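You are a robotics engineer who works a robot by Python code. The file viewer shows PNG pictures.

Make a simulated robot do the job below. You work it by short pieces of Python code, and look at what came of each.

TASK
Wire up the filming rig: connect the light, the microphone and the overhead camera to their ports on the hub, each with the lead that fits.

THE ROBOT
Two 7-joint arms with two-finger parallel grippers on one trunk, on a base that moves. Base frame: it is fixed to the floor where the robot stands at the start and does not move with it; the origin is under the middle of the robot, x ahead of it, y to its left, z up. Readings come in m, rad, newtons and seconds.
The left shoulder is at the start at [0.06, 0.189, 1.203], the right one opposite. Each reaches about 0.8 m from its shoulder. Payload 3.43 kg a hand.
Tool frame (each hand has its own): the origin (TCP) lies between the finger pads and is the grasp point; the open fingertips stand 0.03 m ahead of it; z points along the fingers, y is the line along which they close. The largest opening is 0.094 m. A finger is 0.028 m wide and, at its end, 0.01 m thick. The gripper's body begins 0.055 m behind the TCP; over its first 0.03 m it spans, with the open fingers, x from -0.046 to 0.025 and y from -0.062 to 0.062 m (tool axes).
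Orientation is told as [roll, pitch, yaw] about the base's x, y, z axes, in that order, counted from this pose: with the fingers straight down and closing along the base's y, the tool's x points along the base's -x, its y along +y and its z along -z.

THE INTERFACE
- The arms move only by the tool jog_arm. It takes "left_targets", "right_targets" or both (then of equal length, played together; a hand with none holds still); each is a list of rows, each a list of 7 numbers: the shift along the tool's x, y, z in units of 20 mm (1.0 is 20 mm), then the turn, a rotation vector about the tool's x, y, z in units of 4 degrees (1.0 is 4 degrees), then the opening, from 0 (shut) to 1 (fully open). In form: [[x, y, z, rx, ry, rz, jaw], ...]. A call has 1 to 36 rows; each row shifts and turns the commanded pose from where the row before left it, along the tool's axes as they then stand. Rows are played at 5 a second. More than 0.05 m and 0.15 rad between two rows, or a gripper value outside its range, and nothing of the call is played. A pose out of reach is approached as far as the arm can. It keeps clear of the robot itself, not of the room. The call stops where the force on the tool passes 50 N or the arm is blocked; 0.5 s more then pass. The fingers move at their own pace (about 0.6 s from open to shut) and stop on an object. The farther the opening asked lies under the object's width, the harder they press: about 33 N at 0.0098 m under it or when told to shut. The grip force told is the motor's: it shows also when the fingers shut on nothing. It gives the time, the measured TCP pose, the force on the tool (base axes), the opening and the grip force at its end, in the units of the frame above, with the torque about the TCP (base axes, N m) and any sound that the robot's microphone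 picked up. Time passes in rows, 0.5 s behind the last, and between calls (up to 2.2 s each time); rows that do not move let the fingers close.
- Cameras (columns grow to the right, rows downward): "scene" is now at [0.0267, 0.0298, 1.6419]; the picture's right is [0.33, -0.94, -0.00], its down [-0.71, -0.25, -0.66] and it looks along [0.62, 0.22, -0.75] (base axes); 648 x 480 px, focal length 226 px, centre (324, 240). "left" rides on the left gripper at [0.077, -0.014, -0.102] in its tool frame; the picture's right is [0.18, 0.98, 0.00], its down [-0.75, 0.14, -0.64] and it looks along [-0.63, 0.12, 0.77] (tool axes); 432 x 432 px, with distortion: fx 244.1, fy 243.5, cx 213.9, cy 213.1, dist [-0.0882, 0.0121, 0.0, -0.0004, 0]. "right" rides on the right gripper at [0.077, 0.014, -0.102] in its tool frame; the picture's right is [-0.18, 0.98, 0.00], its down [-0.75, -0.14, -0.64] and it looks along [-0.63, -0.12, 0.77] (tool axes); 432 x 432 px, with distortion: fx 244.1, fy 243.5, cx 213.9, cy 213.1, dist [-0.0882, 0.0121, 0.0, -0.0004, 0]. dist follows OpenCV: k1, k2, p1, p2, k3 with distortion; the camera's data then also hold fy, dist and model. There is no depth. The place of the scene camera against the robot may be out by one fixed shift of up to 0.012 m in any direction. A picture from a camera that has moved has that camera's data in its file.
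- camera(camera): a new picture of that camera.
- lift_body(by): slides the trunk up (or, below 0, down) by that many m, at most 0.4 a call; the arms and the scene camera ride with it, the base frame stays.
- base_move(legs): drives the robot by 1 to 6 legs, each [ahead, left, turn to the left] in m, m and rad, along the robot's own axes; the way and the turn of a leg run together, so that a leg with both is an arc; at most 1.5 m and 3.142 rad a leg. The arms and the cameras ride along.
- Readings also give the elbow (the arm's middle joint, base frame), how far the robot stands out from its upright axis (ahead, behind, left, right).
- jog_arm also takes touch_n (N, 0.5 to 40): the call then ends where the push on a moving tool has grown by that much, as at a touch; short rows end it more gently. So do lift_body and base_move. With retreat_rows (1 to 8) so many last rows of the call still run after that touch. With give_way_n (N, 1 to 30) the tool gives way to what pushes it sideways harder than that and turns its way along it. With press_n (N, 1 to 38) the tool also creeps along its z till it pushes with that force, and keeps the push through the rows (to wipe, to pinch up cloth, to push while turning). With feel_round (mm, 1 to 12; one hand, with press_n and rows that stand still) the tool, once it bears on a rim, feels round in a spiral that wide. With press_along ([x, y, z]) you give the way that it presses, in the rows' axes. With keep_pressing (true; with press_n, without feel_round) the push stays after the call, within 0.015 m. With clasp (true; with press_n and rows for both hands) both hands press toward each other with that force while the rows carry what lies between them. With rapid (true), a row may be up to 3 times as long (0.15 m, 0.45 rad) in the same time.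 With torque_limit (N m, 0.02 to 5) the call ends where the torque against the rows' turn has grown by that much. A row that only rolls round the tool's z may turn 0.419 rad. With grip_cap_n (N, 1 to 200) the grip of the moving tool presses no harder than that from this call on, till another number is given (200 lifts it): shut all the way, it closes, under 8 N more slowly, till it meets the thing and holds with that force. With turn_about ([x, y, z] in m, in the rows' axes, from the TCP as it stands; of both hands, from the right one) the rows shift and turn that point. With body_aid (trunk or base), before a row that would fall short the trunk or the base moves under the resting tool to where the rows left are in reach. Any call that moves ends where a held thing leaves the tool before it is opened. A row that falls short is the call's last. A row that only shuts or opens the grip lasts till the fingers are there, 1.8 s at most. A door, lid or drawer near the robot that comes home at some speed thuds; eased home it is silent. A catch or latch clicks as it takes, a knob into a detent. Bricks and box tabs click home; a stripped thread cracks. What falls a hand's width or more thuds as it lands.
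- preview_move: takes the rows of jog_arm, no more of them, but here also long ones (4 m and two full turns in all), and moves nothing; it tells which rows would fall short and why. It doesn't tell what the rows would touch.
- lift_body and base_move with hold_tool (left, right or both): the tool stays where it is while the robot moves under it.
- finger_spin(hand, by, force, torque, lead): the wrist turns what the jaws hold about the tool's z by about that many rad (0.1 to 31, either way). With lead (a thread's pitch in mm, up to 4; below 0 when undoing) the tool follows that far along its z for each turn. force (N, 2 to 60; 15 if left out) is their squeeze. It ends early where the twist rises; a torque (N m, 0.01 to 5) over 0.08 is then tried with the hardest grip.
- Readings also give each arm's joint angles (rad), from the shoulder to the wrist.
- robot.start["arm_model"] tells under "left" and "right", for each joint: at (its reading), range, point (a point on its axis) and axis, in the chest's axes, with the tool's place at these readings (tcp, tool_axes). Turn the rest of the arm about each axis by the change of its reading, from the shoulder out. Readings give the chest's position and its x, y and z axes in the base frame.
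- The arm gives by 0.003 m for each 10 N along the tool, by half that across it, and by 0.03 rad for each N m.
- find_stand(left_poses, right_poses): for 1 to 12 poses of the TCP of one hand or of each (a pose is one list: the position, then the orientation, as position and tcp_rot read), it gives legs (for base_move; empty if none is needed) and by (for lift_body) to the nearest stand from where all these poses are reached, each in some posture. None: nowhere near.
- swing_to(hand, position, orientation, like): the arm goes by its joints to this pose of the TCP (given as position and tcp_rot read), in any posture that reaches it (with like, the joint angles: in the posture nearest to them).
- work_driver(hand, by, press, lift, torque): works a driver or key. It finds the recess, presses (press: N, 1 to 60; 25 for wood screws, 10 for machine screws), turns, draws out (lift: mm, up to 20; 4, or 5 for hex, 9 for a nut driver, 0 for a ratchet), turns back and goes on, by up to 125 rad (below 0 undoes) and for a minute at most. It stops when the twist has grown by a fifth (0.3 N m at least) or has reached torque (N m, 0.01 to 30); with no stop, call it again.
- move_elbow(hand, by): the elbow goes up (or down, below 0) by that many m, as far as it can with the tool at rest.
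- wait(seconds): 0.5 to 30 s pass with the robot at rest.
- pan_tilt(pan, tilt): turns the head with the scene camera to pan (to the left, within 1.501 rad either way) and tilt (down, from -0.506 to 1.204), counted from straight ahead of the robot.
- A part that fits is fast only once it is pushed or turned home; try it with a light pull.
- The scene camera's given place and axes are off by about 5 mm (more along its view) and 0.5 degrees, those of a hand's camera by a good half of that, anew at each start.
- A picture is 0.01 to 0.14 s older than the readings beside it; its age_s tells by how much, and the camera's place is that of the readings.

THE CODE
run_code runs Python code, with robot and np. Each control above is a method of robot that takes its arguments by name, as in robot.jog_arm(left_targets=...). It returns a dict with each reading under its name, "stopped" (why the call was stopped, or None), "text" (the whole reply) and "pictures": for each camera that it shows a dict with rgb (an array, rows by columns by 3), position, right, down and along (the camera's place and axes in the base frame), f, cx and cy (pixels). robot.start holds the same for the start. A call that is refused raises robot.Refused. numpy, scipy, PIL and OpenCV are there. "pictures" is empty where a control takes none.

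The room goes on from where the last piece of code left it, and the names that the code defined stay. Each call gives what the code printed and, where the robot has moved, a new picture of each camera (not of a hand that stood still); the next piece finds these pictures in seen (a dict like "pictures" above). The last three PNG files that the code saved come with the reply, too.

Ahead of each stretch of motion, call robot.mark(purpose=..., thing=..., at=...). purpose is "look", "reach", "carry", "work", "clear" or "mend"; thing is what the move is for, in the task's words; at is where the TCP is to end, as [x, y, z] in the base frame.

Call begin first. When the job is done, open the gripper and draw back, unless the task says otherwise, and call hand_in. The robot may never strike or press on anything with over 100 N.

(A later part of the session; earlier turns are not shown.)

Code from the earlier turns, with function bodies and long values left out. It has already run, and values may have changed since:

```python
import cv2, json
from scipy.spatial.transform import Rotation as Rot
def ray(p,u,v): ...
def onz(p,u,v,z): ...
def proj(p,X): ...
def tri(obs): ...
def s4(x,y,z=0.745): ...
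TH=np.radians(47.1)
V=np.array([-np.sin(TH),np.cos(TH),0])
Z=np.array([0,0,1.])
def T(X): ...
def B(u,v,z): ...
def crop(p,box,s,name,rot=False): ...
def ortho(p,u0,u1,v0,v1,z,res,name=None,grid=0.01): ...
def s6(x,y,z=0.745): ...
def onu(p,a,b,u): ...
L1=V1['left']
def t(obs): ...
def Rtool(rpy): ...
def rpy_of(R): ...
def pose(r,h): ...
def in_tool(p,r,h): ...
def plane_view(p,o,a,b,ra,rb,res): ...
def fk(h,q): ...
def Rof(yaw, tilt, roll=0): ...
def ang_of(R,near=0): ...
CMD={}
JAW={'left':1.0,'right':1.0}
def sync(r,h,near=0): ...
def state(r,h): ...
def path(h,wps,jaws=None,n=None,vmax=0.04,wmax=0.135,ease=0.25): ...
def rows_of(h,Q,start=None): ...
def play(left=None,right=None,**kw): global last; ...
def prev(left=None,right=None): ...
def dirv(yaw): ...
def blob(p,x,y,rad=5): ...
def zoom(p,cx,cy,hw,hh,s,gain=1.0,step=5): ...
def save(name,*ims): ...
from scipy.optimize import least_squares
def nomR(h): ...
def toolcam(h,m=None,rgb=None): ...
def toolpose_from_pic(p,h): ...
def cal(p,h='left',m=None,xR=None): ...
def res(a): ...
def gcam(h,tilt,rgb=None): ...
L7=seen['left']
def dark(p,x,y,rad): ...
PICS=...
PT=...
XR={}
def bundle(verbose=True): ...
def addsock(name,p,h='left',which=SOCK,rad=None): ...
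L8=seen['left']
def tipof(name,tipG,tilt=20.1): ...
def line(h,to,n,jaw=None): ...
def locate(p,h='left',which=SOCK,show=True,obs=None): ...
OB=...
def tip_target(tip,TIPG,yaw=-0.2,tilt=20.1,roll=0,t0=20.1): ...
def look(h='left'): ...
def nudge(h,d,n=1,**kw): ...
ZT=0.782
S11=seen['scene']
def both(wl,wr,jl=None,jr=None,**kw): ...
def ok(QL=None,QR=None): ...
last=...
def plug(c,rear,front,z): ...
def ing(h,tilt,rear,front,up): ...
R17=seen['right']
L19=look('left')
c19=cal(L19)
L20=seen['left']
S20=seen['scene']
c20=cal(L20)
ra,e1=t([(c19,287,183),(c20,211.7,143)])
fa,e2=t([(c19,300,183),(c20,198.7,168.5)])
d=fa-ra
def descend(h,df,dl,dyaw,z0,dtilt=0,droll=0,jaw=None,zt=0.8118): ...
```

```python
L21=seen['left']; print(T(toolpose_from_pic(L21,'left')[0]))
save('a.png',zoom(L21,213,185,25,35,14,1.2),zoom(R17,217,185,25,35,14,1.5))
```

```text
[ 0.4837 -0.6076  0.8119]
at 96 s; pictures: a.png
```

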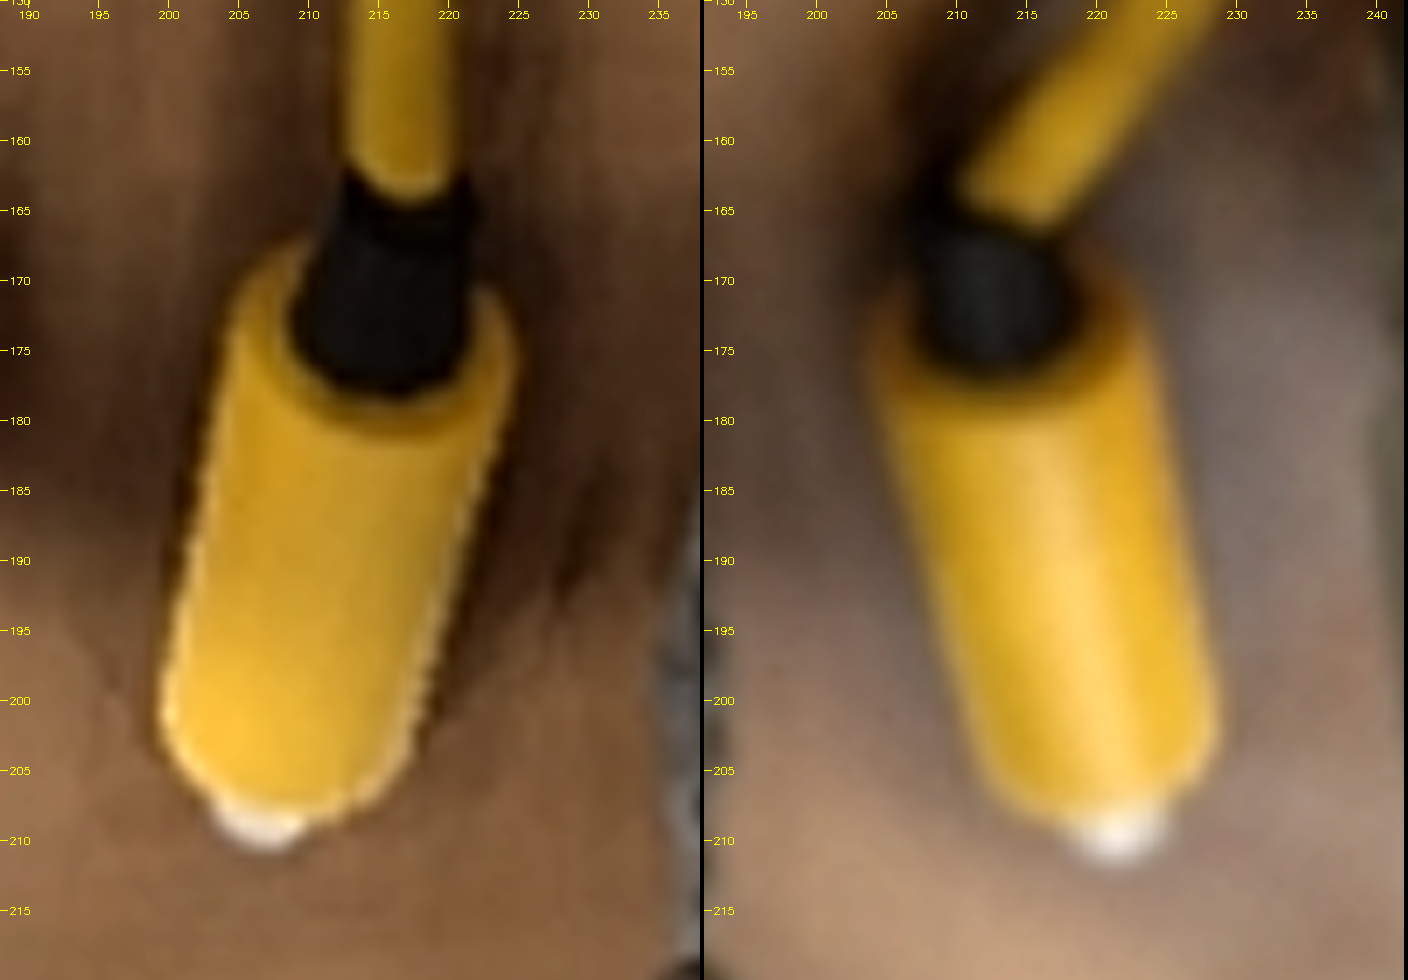

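```python
def fitplug(h,tilt,rear,front,tip,upt,L=0.0272,rad=0.006,Lp=0.0095,rp=0.0024):
    G=gcam(h,tilt)
    def pts(a):
        d=np.array([np.cos(a[3])*np.cos(a[4]),np.sin(a[3])*np.cos(a[4]),np.sin(a[4])]); n=np.array([-np.cos(a[3])*np.sin(a[4]),-np.sin(a[3])*np.sin(a[4]),np.cos(a[4])])
        f=a[:3]; return f-L*d+rad*n,f+rad*n,f+Lp*d+rp*n,f+Lp*d,d
    def res(a):
        p=pts(a); low=min(a[2],a[2]-L*np.sin(a[4]))-rad
        return np.r_[(proj(G,p[0])[0]-rear)/0.4,(proj(G,p[1])[0]-front)/0.4,(proj(G,p[2])[0]-tip)/0.5,(low-upt)/0.0003]
    s=least_squares(res,[0.025,0,upt+rad,0,-0.02],x_scale=[.001,.001,.001,.02,.02]); p=pts(s.x)
    print('face',s.x[:3],'yaw,pitch',np.degrees(s.x[3:]),'tip',p[3],'res',np.round(s.fun,1)); return p[3],np.degrees(s.x[4]),s.x[:3]
fitplug('right',14.1,(213.7,180),(220.5,207.8),(221.5,211.5),-0.0305)
tpA,piA,fA=fitplug('left',9.9,(214.5,181.3),(208.5,208.3),(206.8,210.8),-0.0302)
p=CMD['left'].copy()
r=play(np.array([[*p,0.15],[*p,0.0],[*p,0.0]]))
```

```text
face [ 0.0265 -0.0005 -0.0245] yaw,pitch [-0.9151 -0.8835] tip [ 0.036  -0.0007 -0.0246] res [ 0.1  0.  -0.6 -0.1  0.6  0.1  0. ]
face [ 0.0225  0.0017 -0.0242] yaw,pitch [ 1.8373 -8.0228] tip [ 0.0319  0.002  -0.0255] res [ 0.1  0.2 -0.3 -0.7  0.3  0.7  0. ]
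left cmd [  0.4821  -0.6056   0.8125 -24.5901  10.       0.    ] 
   meas [  0.483   -0.6068   0.8131 -24.7339   9.7979   0.4517] open 0.0106 grip 32.9 F [ 0.0629 -0.2146  0.1   ] q [-0.866, 1.386, 0.197, 0.86, -0.147, 0.548, 0.545]
t 97.0 stopped None
["left joints allow a turn about the tool's z of: [3.491, -2.443]"]
at 97 s; pictures: scene, left
```

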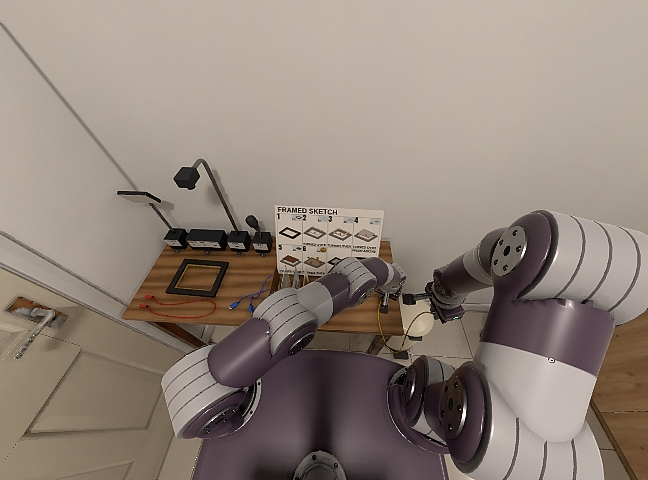

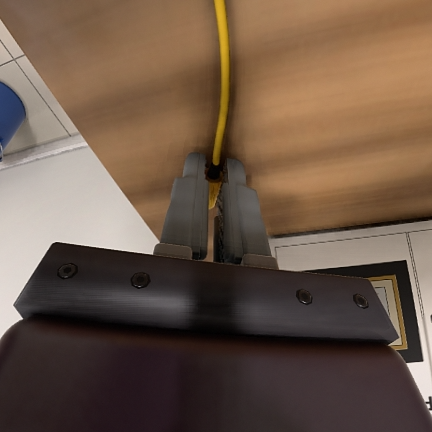

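```python
L22=seen['left']
TIPL=[0.0319,0.0002,-0.0255]
robot.mark(purpose="carry",thing="the yellow lead to the light and the hub",at=list(B(0.65,0.328,0.85)))
QL,QR=both([[0.475,-0.575,0.90,-24,12,0],[0.455,-0.46,1.04,-22,15,0],[0.44,-0.27,1.14,-20,17,0]],[[0.342,-0.705,1.05,-68,14,0],[0.36,-0.69,1.11,-45,15,0],[0.39,-0.58,1.14,-20,15,0]],vmax=0.035,wmax=0.09)
if ok(QL,QR): r=play(QL,QR)
print('handle',t([(S20,47,318),(S11,168,320)]),t([(S20,20,356),(S11,168,363)]))
```

```text
18 every row is in reach
left cmd [  0.44  -0.27   1.14 -20.    17.     0.  ] 
   meas [  0.4398  -0.2706   1.1386 -20.2185  17.017    0.2191] open 0.0106 grip 33.1 F [ 0.2042 -0.2198  0.    ] q [-0.187, -0.115, 0.428, 2.075, 0.101, 0.463, -0.258]
right cmd [  0.39  -0.58   1.14 -20.    15.     0.  ] 
   meas [  0.3913  -0.5835   1.1399 -20.2431  15.0115  -0.0553] open 0.0105 grip 32.8 F [ 0.7747 -0.0992 -0.6   ] q [-0.063, -0.159, 0.251, 2.347, -0.236, 0.473, 0.62]
t 101.0 stopped None
["left joints allow a turn about the tool's z of: [2.618, -3.142]", "right joints allow a turn about the tool's z of: [2.269, -3.491]"]
handle (array([0.288 , 0.5174, 0.9172]), array([0.0066, 0.0066])) (array([0.1638, 0.4129, 0.9905]), array([0.002, 0.002]))
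at 101 s; pictures: scene, right, left
```

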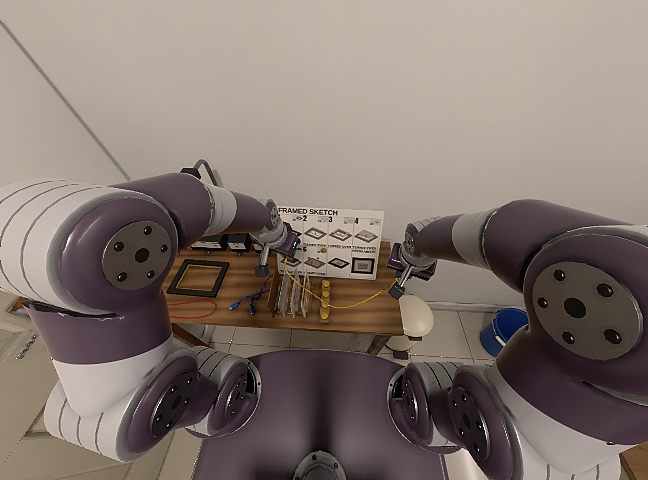

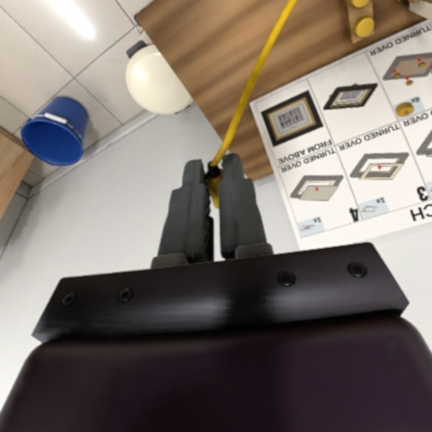

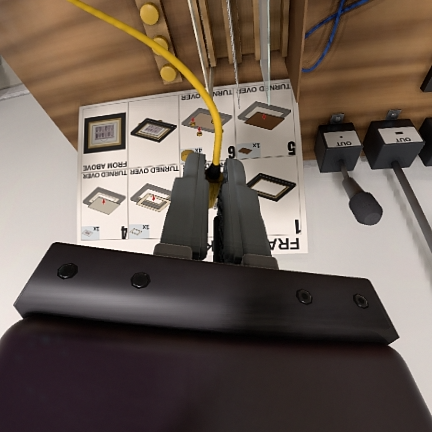

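```python
L23=seen['left']
def drive(u,v,hd,**kw):
    global last
    x,y,h=last['robot x, y, heading']; d=B(u,v,0)[:2]-[x,y]; th=TH+np.radians(hd)-h
    loc=np.array([[np.cos(h),np.sin(h)],[-np.sin(h),np.cos(h)]])@d
    if abs(th)>1e-4: loc=np.linalg.solve(np.array([[np.sin(th),-(1-np.cos(th))],[1-np.cos(th),np.sin(th)]])/th,loc)
    r=robot.base_move(legs=[[float(loc[0]),float(loc[1]),float(th)]],**kw); last=r
    print(r['stopped'],T(np.r_[r['robot x, y, heading'][:2],0]),np.degrees(r['robot x, y, heading'][2]-TH),r['text'].split('\n')[-1])
    for hh in ('left','right'): CMD[hh]=state(r,hh); print(hh,CMD[hh],r[hh+'_opening'])
    return r
r=drive(0.11,0.03,20)
```

```text
None [0.1114 0.0249 0.    ] 19.93606203030631 head pan, tilt: [0.051, 0.902]
left [ 0.4343  0.2631  1.1398 -0.8018 17.0745  0.3834] 0.0106
right [ 0.4905 -0.0474  1.1405 -0.7179 15.0688  0.1107] 0.0105
at 104 s; pictures: scene, right, left
```

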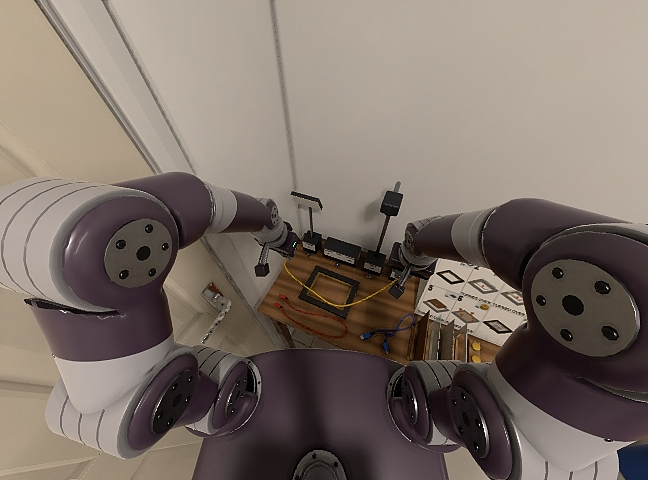

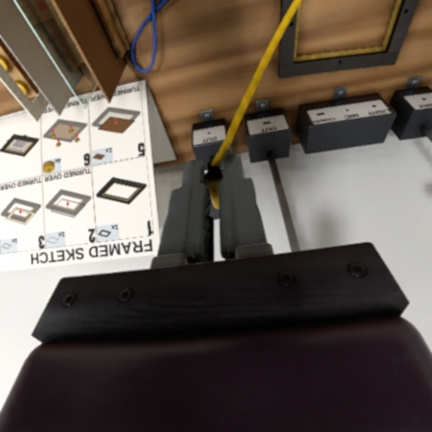

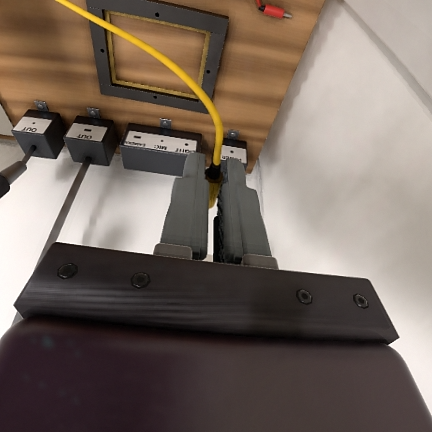

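```python
L24=seen['left']; R24=seen['right']
tgL=tip_target(PT['power']-[0.010,0,0],TIPL,tilt=17,t0=9.9); print(tgL)
QL,QR=both([[0.53,0.31,0.95,-0.2,17,0],[tgL[0]-0.025,tgL[1]-0.002,tgL[2]+0.012,-0.2,17,0],tgL],[[0.51,0.03,0.97,-0.2,15,0]],vmax=0.035)
if ok(QL,QR): r=play(QL,QR)
```

```text
[ 0.6309  0.3284  0.8472 -0.2    17.      0.    ]
14 every row is in reach
left cmd [ 0.6309  0.3284  0.8472 -0.2    17.      0.    ] 
   meas [ 0.6289  0.3305  0.845  -0.2657 17.0742 -0.1095] open 0.0106 grip 32.4 F [-0.6178  0.518   0.2   ] q [-0.115, 1.107, 0.438, 1.025, 0.25, 0.288, -0.466]
right cmd [ 0.51  0.03  0.97 -0.2  15.    0.  ] 
   meas [ 0.5112  0.0306  0.9696 -0.4344 14.7826 -0.3324] open 0.0105 grip 33.3 F [ 0.2198  0.2042 -1.    ] q [-0.286, 0.017, 1.066, 1.724, -0.906, 0.201, 1.518]
t 107.1 stopped None
["left joints allow a turn about the tool's z of: [2.618, -3.491]", "right joints allow a turn about the tool's z of: [1.92, -5.934]"]
at 107 s; pictures: scene, right, left
```

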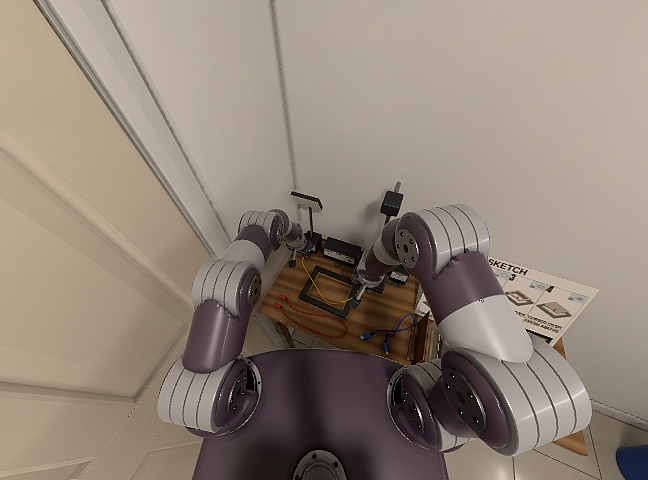

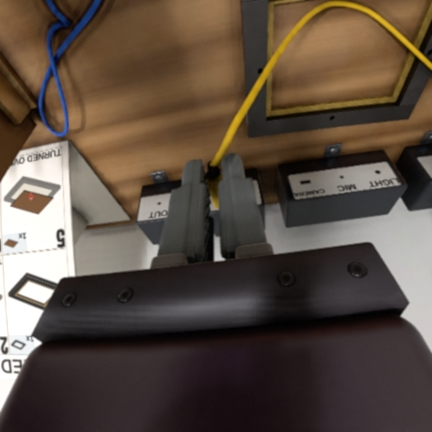

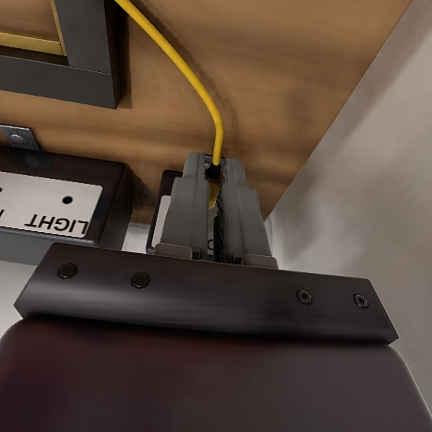

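```python
L25=seen['left']; R25=seen['right']; S25=seen['scene']
addsock('R25',R25,'right',which=['hcam','hmic','hlight','micout'])
addsock('L24',L24,which=['micout','camout','hcam','hmic','hlight'])
addsock('L23',L23,which=['micout','camout'])
addsock('L25',L25,which=['hlight'])
OB+=[('R25','fF',*blob(R25,332,118,5)),('L24','fL',*blob(L24,208,71,4)),('L24','fF',*blob(L24,155,96,3))]
save('a.png',zoom(L25,110,175,110,85,6,1.5,10))
s=bundle()
```

```text
hcam [304.5681 181.5329] [304.87 181.67] 7
hmic [341.0578 176.3624] [341.2  176.63] 4
hlight [377.2403 171.2403] [377.26 171.57] 4
micout [158.4438 203.0535] [158.76 202.96] 4
micout [ 33.3107 123.6274] [ 33.36 122.69] 3
camout [ 86.9595 130.6599] [ 87.31 129.7 ] 5
hcam [136.4375 137.6444] [136.98 136.66] 5
hmic [161.1788 141.3275] [161.53 140.46] 3
hlight [185.6503 145.0373] [186.04 144.07] 3
micout [340.5358 137.1402] [340.79 136.53] 3
camout [397.985 133.198] [398.68 132.53] 5
hlight [ 66.8303 198.8103] [ 67.05 199.69] 8
cost 30.68097449867374 n 95 max 1.3646145094252473 
mount {'left': array([ 0.0008,  0.001 ,  0.0016, -0.0021, -0.0027,  0.0001]), 'right': array([ 0.0015, -0.001 ,  0.0007, -0.0025, -0.0001, -0.0045])} finger [0.0139 0.0293 0.0011] plane [0.6753 0.0046 0.8259]
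power [0.676  0.3286 0.8259]
hlight [0.6755 0.2338 0.8258]
hmic [0.6754 0.1838 0.8259]
hcam [0.6751 0.1339 0.8259]
camout [0.6746 0.0344 0.8259]
micout [ 0.6742 -0.0754  0.8259]
fL [0.5353 0.2563 0.795 ]
fF [0.5994 0.1663 0.795 ]
fR [0.5288 0.0817 0.795 ]
fc [0.446  0.0704 0.7934]
bf [ 0.3806 -0.073   0.7953]
br [ 0.4082 -0.077   0.7968]
t1 [0.6524 0.1727 0.7826]
t2 [0.6518 0.1963 0.7834]
t3 [0.6539 0.3165 0.7821]
t4 [0.6547 0.3407 0.7811]
L0 [ 0.5148 -0.2178  0.9637] [-0.      0.0002  0.0001] [-47.0223  -0.0487  -0.0147]
L1 [0.5073 0.2351 0.9643] [-0.0005  0.0001  0.    ] [ 0.7466 -0.1701 -0.008 ]
L2 [0.5604 0.2349 0.9642] [-0.0005  0.001   0.0001] [ 0.7572 -0.0798  0.0668]
L7 [0.5869 0.1841 0.886 ] [0.0009 0.0005 0.    ] [ 0.1942 19.7288  0.1093]
R1 [ 0.3285 -0.1227  0.9477] [0.0001 0.001  0.0002] [ 0.8359 -0.1228 -0.0846]
L3 [ 0.4128 -0.0775  0.8916] [-0.0004 -0.0001  0.0003] [172.0601  20.0755  -0.1139]
L4 [ 0.4078 -0.0803  0.837 ] [ 0.0006  0.0002 -0.0006] [171.0289  20.2419  -0.0489]
L5 [ 0.4122 -0.0776  0.8118] [-0.0002 -0.0009  0.0001] [171.0101  20.1468  -0.0971]
L8 [0.6253 0.2336 0.8507] [ 0.0002 -0.0013 -0.0006] [-0.5755 20.7161 -0.0412]
R25 [0.5123 0.0313 0.97  ] [-0.0004 -0.0002  0.0002] [-0.4007 14.6727 -0.3792]
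L24 [0.4344 0.2651 1.1381] [ 0.0004 -0.0003  0.0003] [-0.7449 17.0344  0.304 ]
L23 [ 0.4395 -0.271   1.1384] [ 0.0001 -0.0001  0.    ] [-20.1258  16.9978   0.3416]
L25 [0.6293 0.3297 0.8455] [-0.0002 -0.0001 -0.0003] [-0.2192 17.1077 -0.0316]
at 107 s; pictures: a.png
```

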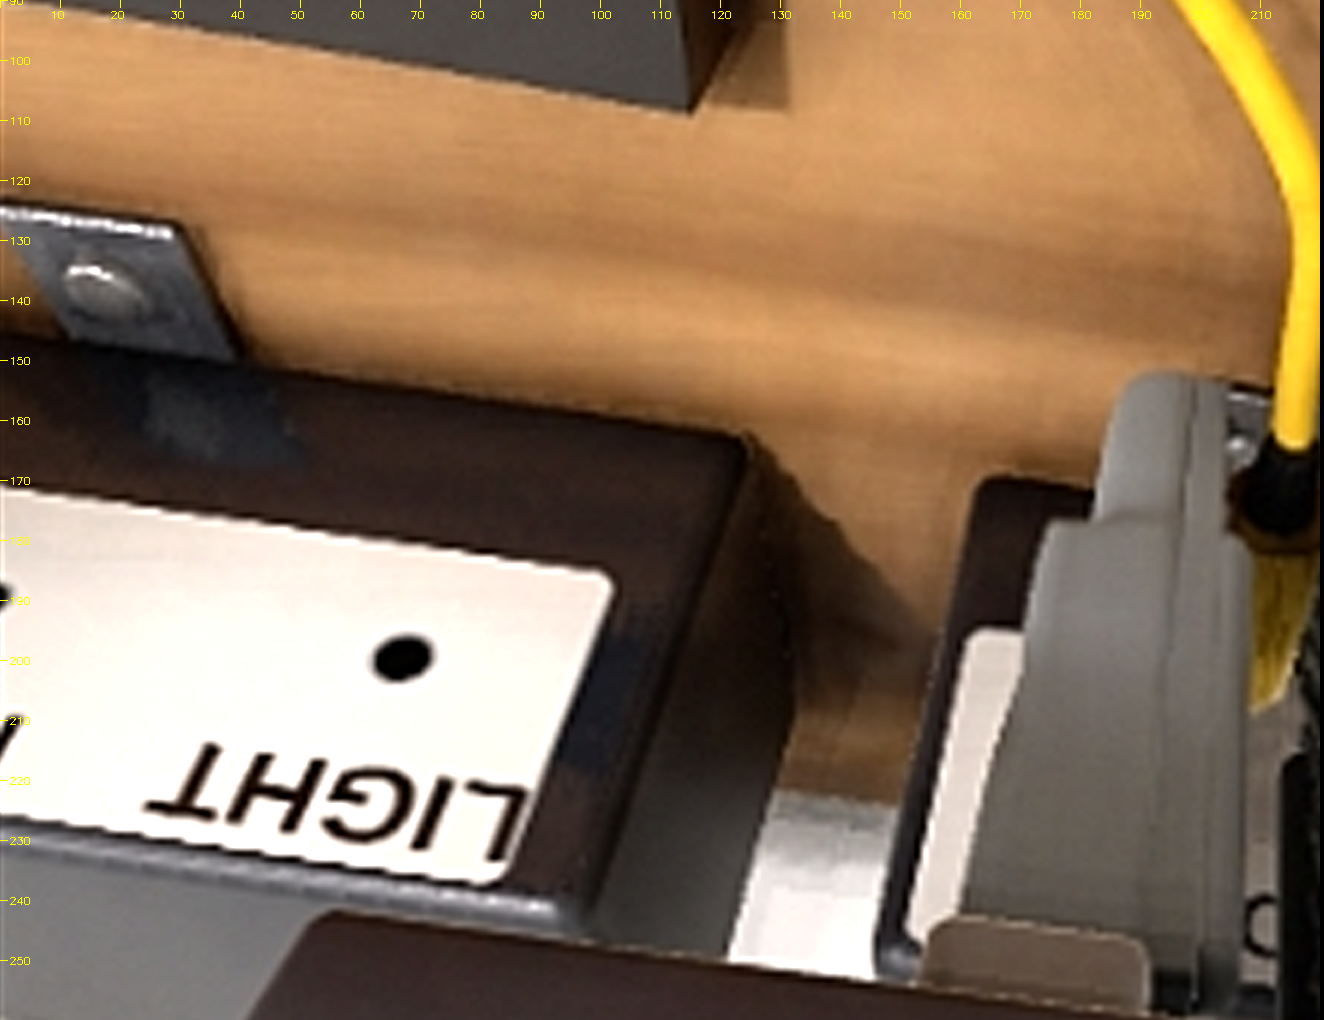

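```python
def patch(c,X,hw,res=0.0002):
    a=np.arange(-hw[0],hw[0]+1e-9,res); b=np.arange(-hw[1],hw[1]+1e-9,res); aa,bb=np.meshgrid(a,b)
    q=proj(c,B(*X)+aa.reshape(-1,1)*V+bb.reshape(-1,1)*Z).astype('float32').reshape(*aa.shape,2)
    g=np.asarray(c['rgb']).astype('float32').mean(2)
    return cv2.remap(g,q[...,0],q[...,1],cv2.INTER_CUBIC,borderMode=cv2.BORDER_REPLICATE)
FE={}
def deffeat(n,ref,sock,dv,dz,hw=(0.004,0.004)):
    X=PT[sock]+[0,dv,dz]; FE[n]=(sock,np.array([0,dv,dz]),hw,patch(cal(PICS[ref][0],PICS[ref][1],xR=XR[ref]),X,hw))
def matchfeat(c,n,srch=0.003):
    sock,off,hw,tp=FE[n]; X=PT[sock]+off
    im=patch(c,X,(hw[0]+srch,hw[1]+srch)); m=cv2.matchTemplate(im,tp,cv2.TM_CCOEFF_NORMED); j,i=np.unravel_index(m.argmax(),m.shape)
    d=np.array([0,(i-(m.shape[1]-1)/2)*0.0002,(j-(m.shape[0]-1)/2)*0.0002])
    return X,proj(c,B(*(X+d)))[0],m.max()
def locate2(p,h,socks=(),feats=(),show=True):
    x0,R0_=toolpose_from_pic(p,h); c=cal(p,h); ob=[]; info=[]
    for n in socks:
        q=proj(c,B(*PT[n]))[0]; dist=np.dot(B(*PT[n])-c['position'],c['along'])
        rr=int(np.ceil((0.009 if n in('hcam','camout') else 0.0052)*244/dist)); ob.append((PT[n],np.array(blob(p,*q,rr)),0.25)); info.append(n)
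    for n in feats:
        X,q,sc=matchfeat(c,n); info.append((n,round(float(sc),2)))
        if sc>0.85: ob.append((X,q,0.35))
    def res(a):
        cc=cal(p,h,None,(x0+a[:3],Rot.from_rotvec(a[3:]).as_matrix()@R0_))
        return np.r_[np.concatenate([(proj(cc,B(*X))[0]-q)/sg for X,q,sg in ob]),a[:3]/0.001,a[3:]/0.002]
    s=least_squares(res,np.zeros(6),x_scale=0.001); xR=(x0+s.x[:3],Rot.from_rotvec(s.x[3:]).as_matrix()@R0_); XR['now']=xR
    if show: print(info,'cost',round(2*s.cost,1),'pose',T(xR[0]),ang_of(xR[1]))
    return np.r_[T(xR[0]),ang_of(xR[1])]
c8=cal(L8,xR=XR['L8']); c7=cal(L7,xR=XR['L7'])
save('a.png',plane_view(c8,B(*PT['power']),-V,-Z,(-0.04,0.04),(-0.035,0.03),0.0002),plane_view(c7,B(*PT['camout']),-V,-Z,(-0.04,0.04),(-0.035,0.03),0.0002),plane_view(cal(L25,xR=XR['L25']),B(*PT['hlight']),-V,-Z,(-0.04,0.04),(-0.035,0.03),0.0002))
deffeat('pw_lr','L8','power',-0.0255,-0.016,(0.003,0.004)); deffeat('pw_ll','L8','power',0.0255,-0.016,(0.003,0.004)); deffeat('pw_ur','L8','power',-0.0255,0.025,(0.003,0.003))
locate2(L25,'left',['hlight'],['pw_lr','pw_ur']); print('tip err',tipof('now',TIPL,9.9)-PT['power'])
```

```text
['hlight', ('pw_lr', 0.97), ('pw_ur', 0.81)] cost 17.4 pose [0.627  0.3313 0.847 ] [-0.2624 17.118  -0.0281]
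tip err [-0.0141  0.0027 -0.0002]
at 107 s; pictures: a.png
```

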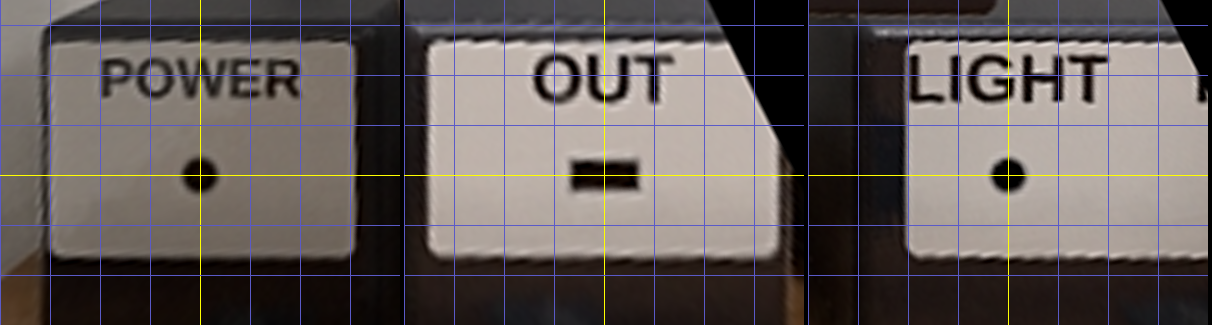

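```python
deffeat('pw_lr','L8','power',-0.030,-0.0165,(0.0035,0.004)); deffeat('li_txt','L25','hlight',0.0,0.019,(0.017,0.006)); deffeat('hub_ll','L25','hlight',0.020,-0.0165,(0.004,0.004))
locate2(L25,'left',['hlight'],['pw_lr']); print('tip err',tipof('now',TIPL,9.9)-PT['power'])
c25=cal(L25,xR=XR['L25']); print(proj(c25,B(*PT['t2'])),[onu(c25,x,y,0.676) for x,y in ((159.3,200),(153,235),(166,194.7))])
```

```text
['hlight', ('pw_lr', 1.0)] cost 0.2 pose [0.6294 0.3297 0.8454] [-0.2171 17.1104 -0.0304]
tip err [-0.0117  0.0011 -0.0017]
[[ 28.4045 126.2428]] [array([0.676 , 0.2969, 0.8148]), array([0.676 , 0.2977, 0.844 ]), array([0.676 , 0.3009, 0.8092])]
at 107 s; pictures: none, as the robot has not moved
```

```python
def axis(tilt): return [-float(np.cos(np.radians(tilt))),0.0,float(np.sin(np.radians(tilt)))]
robot.mark(purpose="work",thing="the yellow plug into the light's POWER socket",at=list(B(0.650,0.3286,0.8472)))
r=nudge('left',[0.009,-0.0011,0.0017],2)
locate2(look(),'left',['hlight'],['pw_lr']); e=tipof('now',TIPL,9.9)-PT['power']; print('tip err',e)
if np.linalg.norm(e[1:])<0.0015:
    r=play(line('left',CMD['left'],2),press_n=18,feel_round=4,press_along=axis(17))
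    locate2(look(),'left',['hlight'],['pw_lr']); e=tipof('now',TIPL,9.9)-PT['power']; print('tip err',e)
```

```text
left cmd [ 0.6399  0.3273  0.8489 -0.2    17.      0.    ] 
   meas [ 0.6389  0.3294  0.846  -0.3062 17.1314 -0.0548] open 0.0106 grip 33.2 F [-0.4499 -0.6911  0.1   ] q [-0.122, 1.138, 0.407, 0.993, 0.218, 0.318, -0.428]
t 107.8 stopped None
["left joints allow a turn about the tool's z of: [2.618, -3.491]"]
['hlight', ('pw_lr', 0.98)] cost 2.2 pose [0.6384 0.3283 0.8467] [-0.2069 17.1003 -0.0946]
tip err [-0.0028 -0.0003 -0.0005]
left cmd [ 0.6399  0.3273  0.8489 -0.2    17.      0.    ] 
   meas [ 0.6501  0.3295  0.8489  0.0246 14.2669  0.3332] open 0.0106 grip 33.1 F [-4.8058  2.0867  3.    ] q [-0.133, 1.215, 0.326, 0.916, 0.115, 0.44, -0.312]
t 111.3 stopped stopped in row 2 (left hand): it sank and bears again, or is held from two sides; the commanded pose is now the measured one
["left joints allow a turn about the tool's z of: [2.618, -3.316]", 'the left tool went since the first touch: [0.0054, 0.0054, 0.0015]', 'heard: snap', 'stopped in row 2 (left hand): it sank and bears again, or is held from two sides; the commanded pose is now the measured one']
['hlight', ('pw_lr', 0.99)] cost 1.7 pose [0.6494 0.3287 0.8493] [-0.0926 14.4351  0.2607]
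tip err [0.0072 0.0003 0.0005]
at 111 s; pictures: scene, left
```

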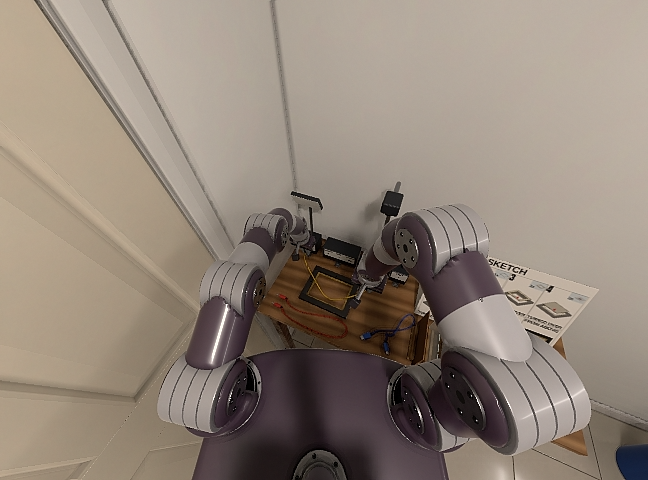

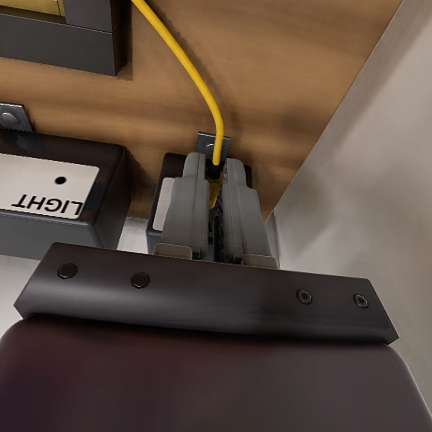

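```python
L26=seen['left']
CMD['left']=np.array([0.6496,0.3289,0.8492,0,14.35,0.3])
r=nudge('left',[-0.002,0,0],2)
locate2(look(),'left',['hlight'],['pw_lr']); print('tip err',tipof('now',TIPL,9.9)-PT['power'], r.get('left_mean force'))
save('a.png',zoom(L25,213,185,22,35,12,1.8),zoom(L26,213,185,22,35,12,1.8))
```

```text
left cmd [ 0.6476  0.3289  0.8492  0.     14.35    0.3   ] 
   meas [ 0.6501  0.3296  0.8489 -0.347  14.3814  0.222 ] open 0.0106 grip 32.9 F [-1.7122  1.5487  0.1   ] q [-0.133, 1.208, 0.33, 0.923, 0.119, 0.435, -0.319]
t 111.7 stopped None
["left joints allow a turn about the tool's z of: [2.618, -3.316]"]
['hlight', ('pw_lr', 0.99)] cost 1.7 pose [0.6493 0.3287 0.8493] [-0.2049 14.4678  0.2478]
tip err [0.0072 0.0003 0.0005] None
at 112 s; pictures: scene, a.png
```

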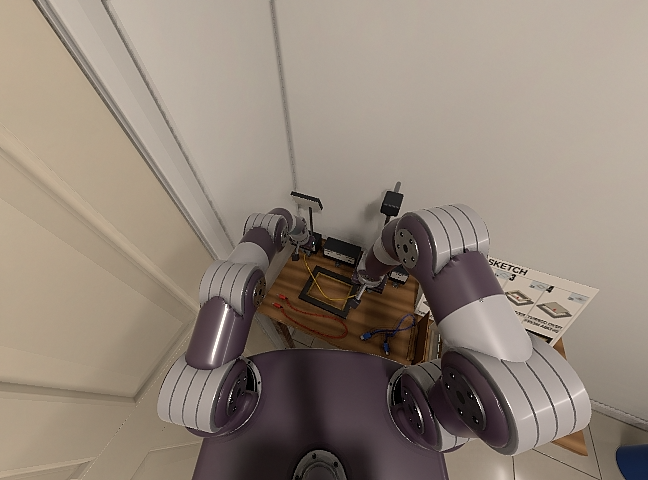

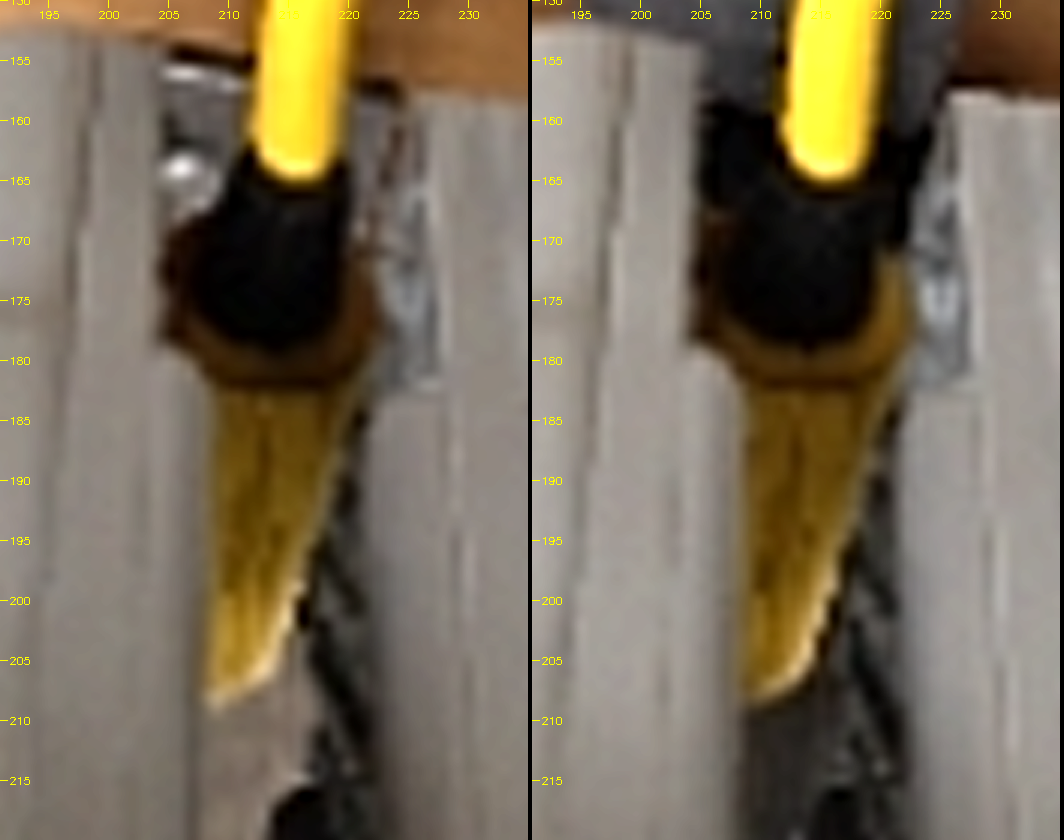

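```python
r=nudge('left',[-0.003,0,0],2)
locate2(look(),'left',['hlight'],['pw_lr']); print('tip err',tipof('now',TIPL,9.9)-PT['power'])
```

```text
left cmd [ 0.6446  0.3289  0.8492  0.     14.35    0.3   ] 
   meas [ 0.6499  0.3295  0.8487 -0.159  14.7825  0.277 ] open 0.0106 grip 33.3 F [ 7.1337  1.5781 -1.6   ] q [-0.131, 1.196, 0.34, 0.934, 0.126, 0.417, -0.326]
t 112.3 stopped None
["left joints allow a turn about the tool's z of: [2.618, -3.316]"]
['hlight', ('pw_lr', 0.99)] cost 1.0 pose [0.6488 0.3287 0.8493] [-0.0546 14.7373  0.3252]
tip err [0.0068 0.0004 0.0007]
at 112 s; pictures: scene
```

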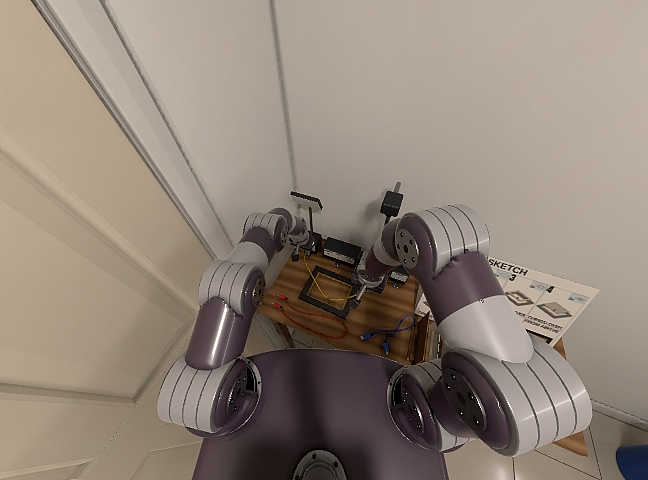

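```python
c1=cal(L1,xR=XR['L1'])
a,b,yR=plug(c1,(314,50.8),(338.5,58.8),ZT+0.011); plug(c1,(331.5,4.5),(358.5,14.8),ZT+0.011)
gR=b-0.0256*dirv(yR); gR[2]=0.812
robot.mark(purpose="clear",thing="the yellow plug in the light",at=list(B(0.62,0.329,0.92)))
p=CMD['left'].copy(); p[0]+=0.0035
r=play(np.array([[*p,0.1],[*p,0.32]]))
robot.mark(purpose="reach",thing="the red lead's first plug",at=list(B(*gR)))
Q=path('left',[[0.625,0.329,0.90,0,14,0],[0.52,0.322,0.93,45,14,0],[gR[0],gR[1]-0.003,0.87,yR-3,14,0],[gR[0],gR[1],0.84,yR,14,0]],jaws=[0.33,0.33,0.33,0.33],vmax=0.035)
if ok(Q): r=play(Q)
```

```text
rear [0.4329 0.3209 0.793 ] front [0.4335 0.3478 0.793 ] yaw 88.8 len 0.0270
rear [0.3942 0.3213 0.793 ] front [0.395  0.3493 0.793 ] yaw 88.4 len 0.0280
left cmd [ 0.6481  0.3289  0.8492  0.     14.35    0.3   ] 
   meas [ 0.6472  0.3284  0.8488 -0.1748 14.3812  0.    ] open 0.0296 grip 0.1 F [-0.1413  0.0052  0.8   ] q [-0.133, 1.204, 0.333, 0.927, 0.124, 0.433, -0.323]
t 112.9 stopped None
["left joints allow a turn about the tool's z of: [2.618, -3.316]"]
17 every row is in reach
left cmd [ 0.4329  0.3222  0.84   88.7524 14.      0.    ] 
   meas [ 0.4341  0.3234  0.839  88.7779 13.9802 -0.1112] open 0.0307 grip 0.1 F [ 0.1051 -0.9945  0.1   ] q [-0.188, 0.461, 1.319, 1.058, -0.771, 0.349, 2.126]
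t 116.6 stopped None
["left joints allow a turn about the tool's z of: [6.109, -1.047]"]
at 117 s; pictures: scene, left
```

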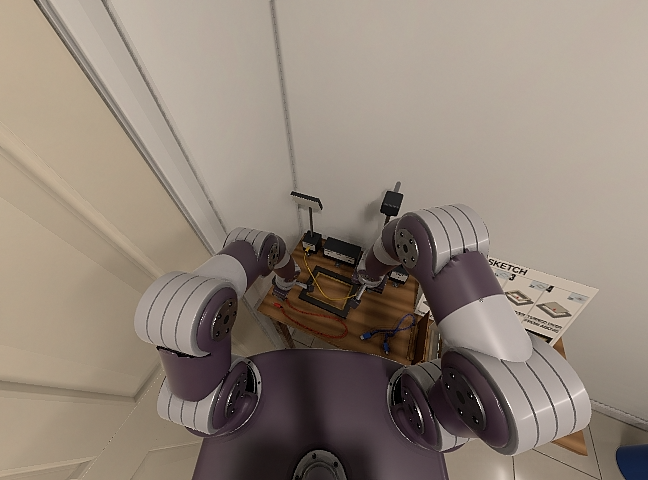

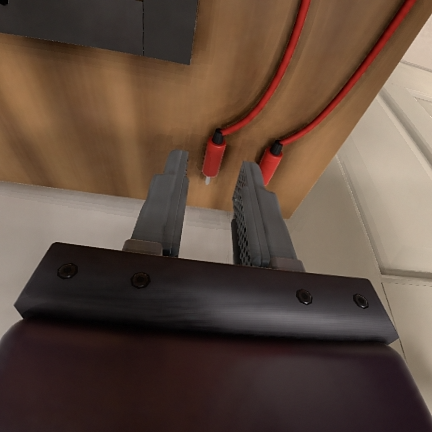

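```python
L27=seen['left']; print(T(toolpose_from_pic(L27,'left')[0]))
save('a.png',zoom(L27,243,158,50,35,12,1.3))
save('b.png',zoom(look('right'),410,165,22,35,12,1.5),zoom(seen['scene'],312,250,22,25,16,1.6))
```

```text
[0.4337 0.3233 0.8383]
at 117 s; pictures: a.png, b.png
```

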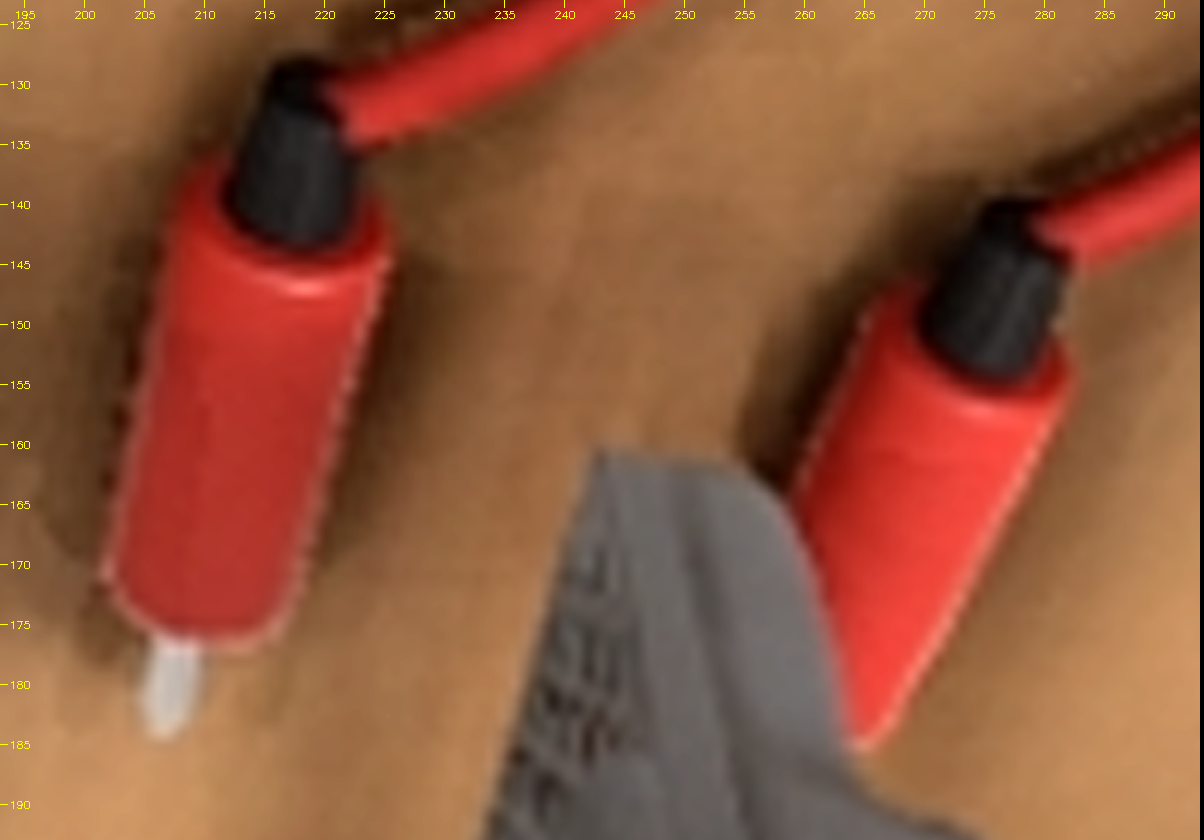

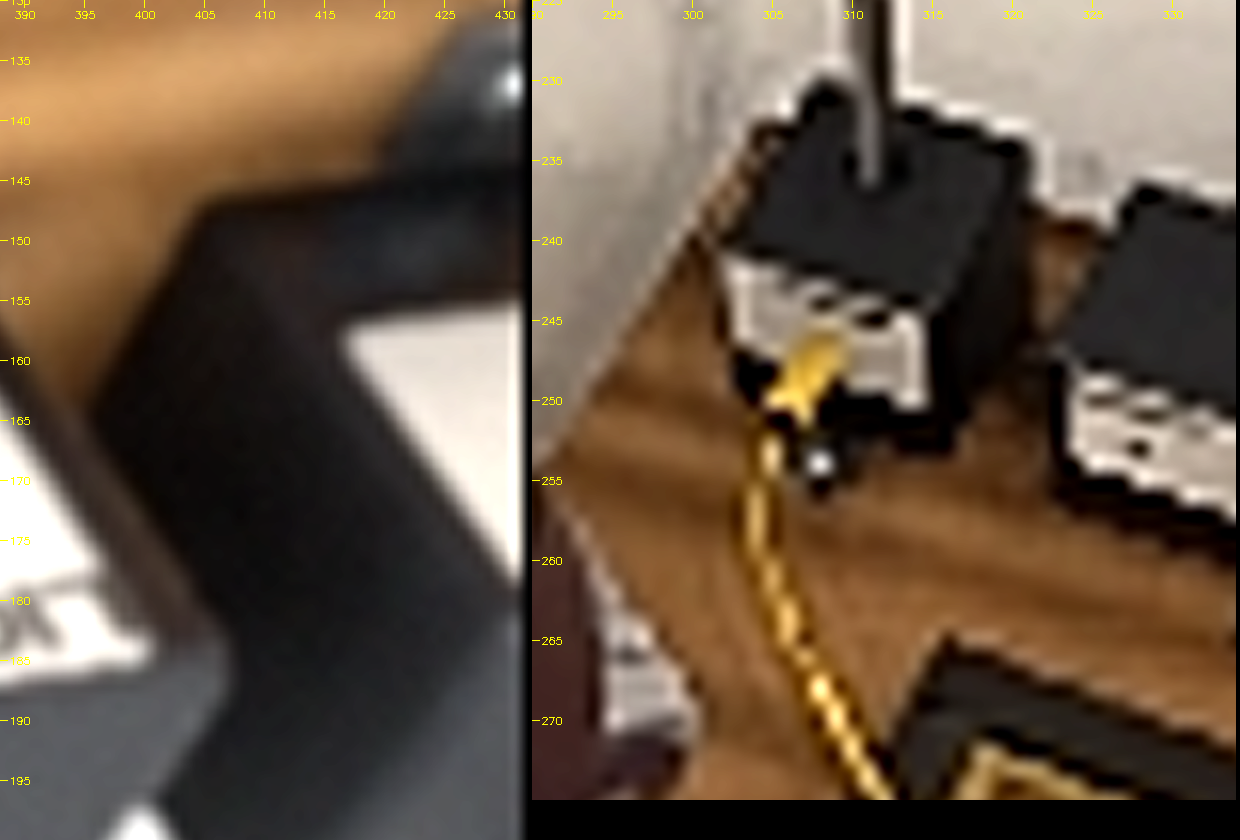

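```python
a,b,dy=ing('left',14,(216,146.5),(209,176.5),ZT+0.012-0.8386)
print('tip',onz(gcam('left',14),206.5,184.5,ZT+0.006+0.0012-0.8386))
if abs(dy)<5: r=descend('left',b[0]-0.0256,(a[1]+b[1])/2,dy,0.8386)
L28=look(); print(T(toolpose_from_pic(L28,'left')[0]))
save('a.png',zoom(L28,213,185,25,35,14,1.3))
```

```text
grip frame: rear [-0.0028  0.0005 -0.0446] front [ 0.0245  0.0006 -0.0446] yaw 0.1 len 0.0272
tip [ 0.0383  0.0006 -0.0494]
left cmd [ 0.4324  0.3211  0.8102 88.8469 14.      0.    ] 
   meas [ 0.4332  0.3216  0.813  88.6356 13.9803 -0.2224] open 0.0307 grip 0.0 F [-0.6963  0.3086 -0.1   ] q [-0.194, 0.55, 1.349, 0.96, -0.808, 0.335, 2.169]
t 119.3 stopped stopped in row 10 (left hand): the force on the tool changed by as much as was asked; the commanded pose now lies on the row's line, as far along as the tool got
["left joints allow a turn about the tool's z of: [6.283, -1.047]", "stopped in row 10 (left hand): the force on the tool changed by as much as was asked; the commanded pose now lies on the row's line, as far along as the tool got"]
[0.4337 0.3226 0.8121]
at 119 s; pictures: scene, left, a.png
```

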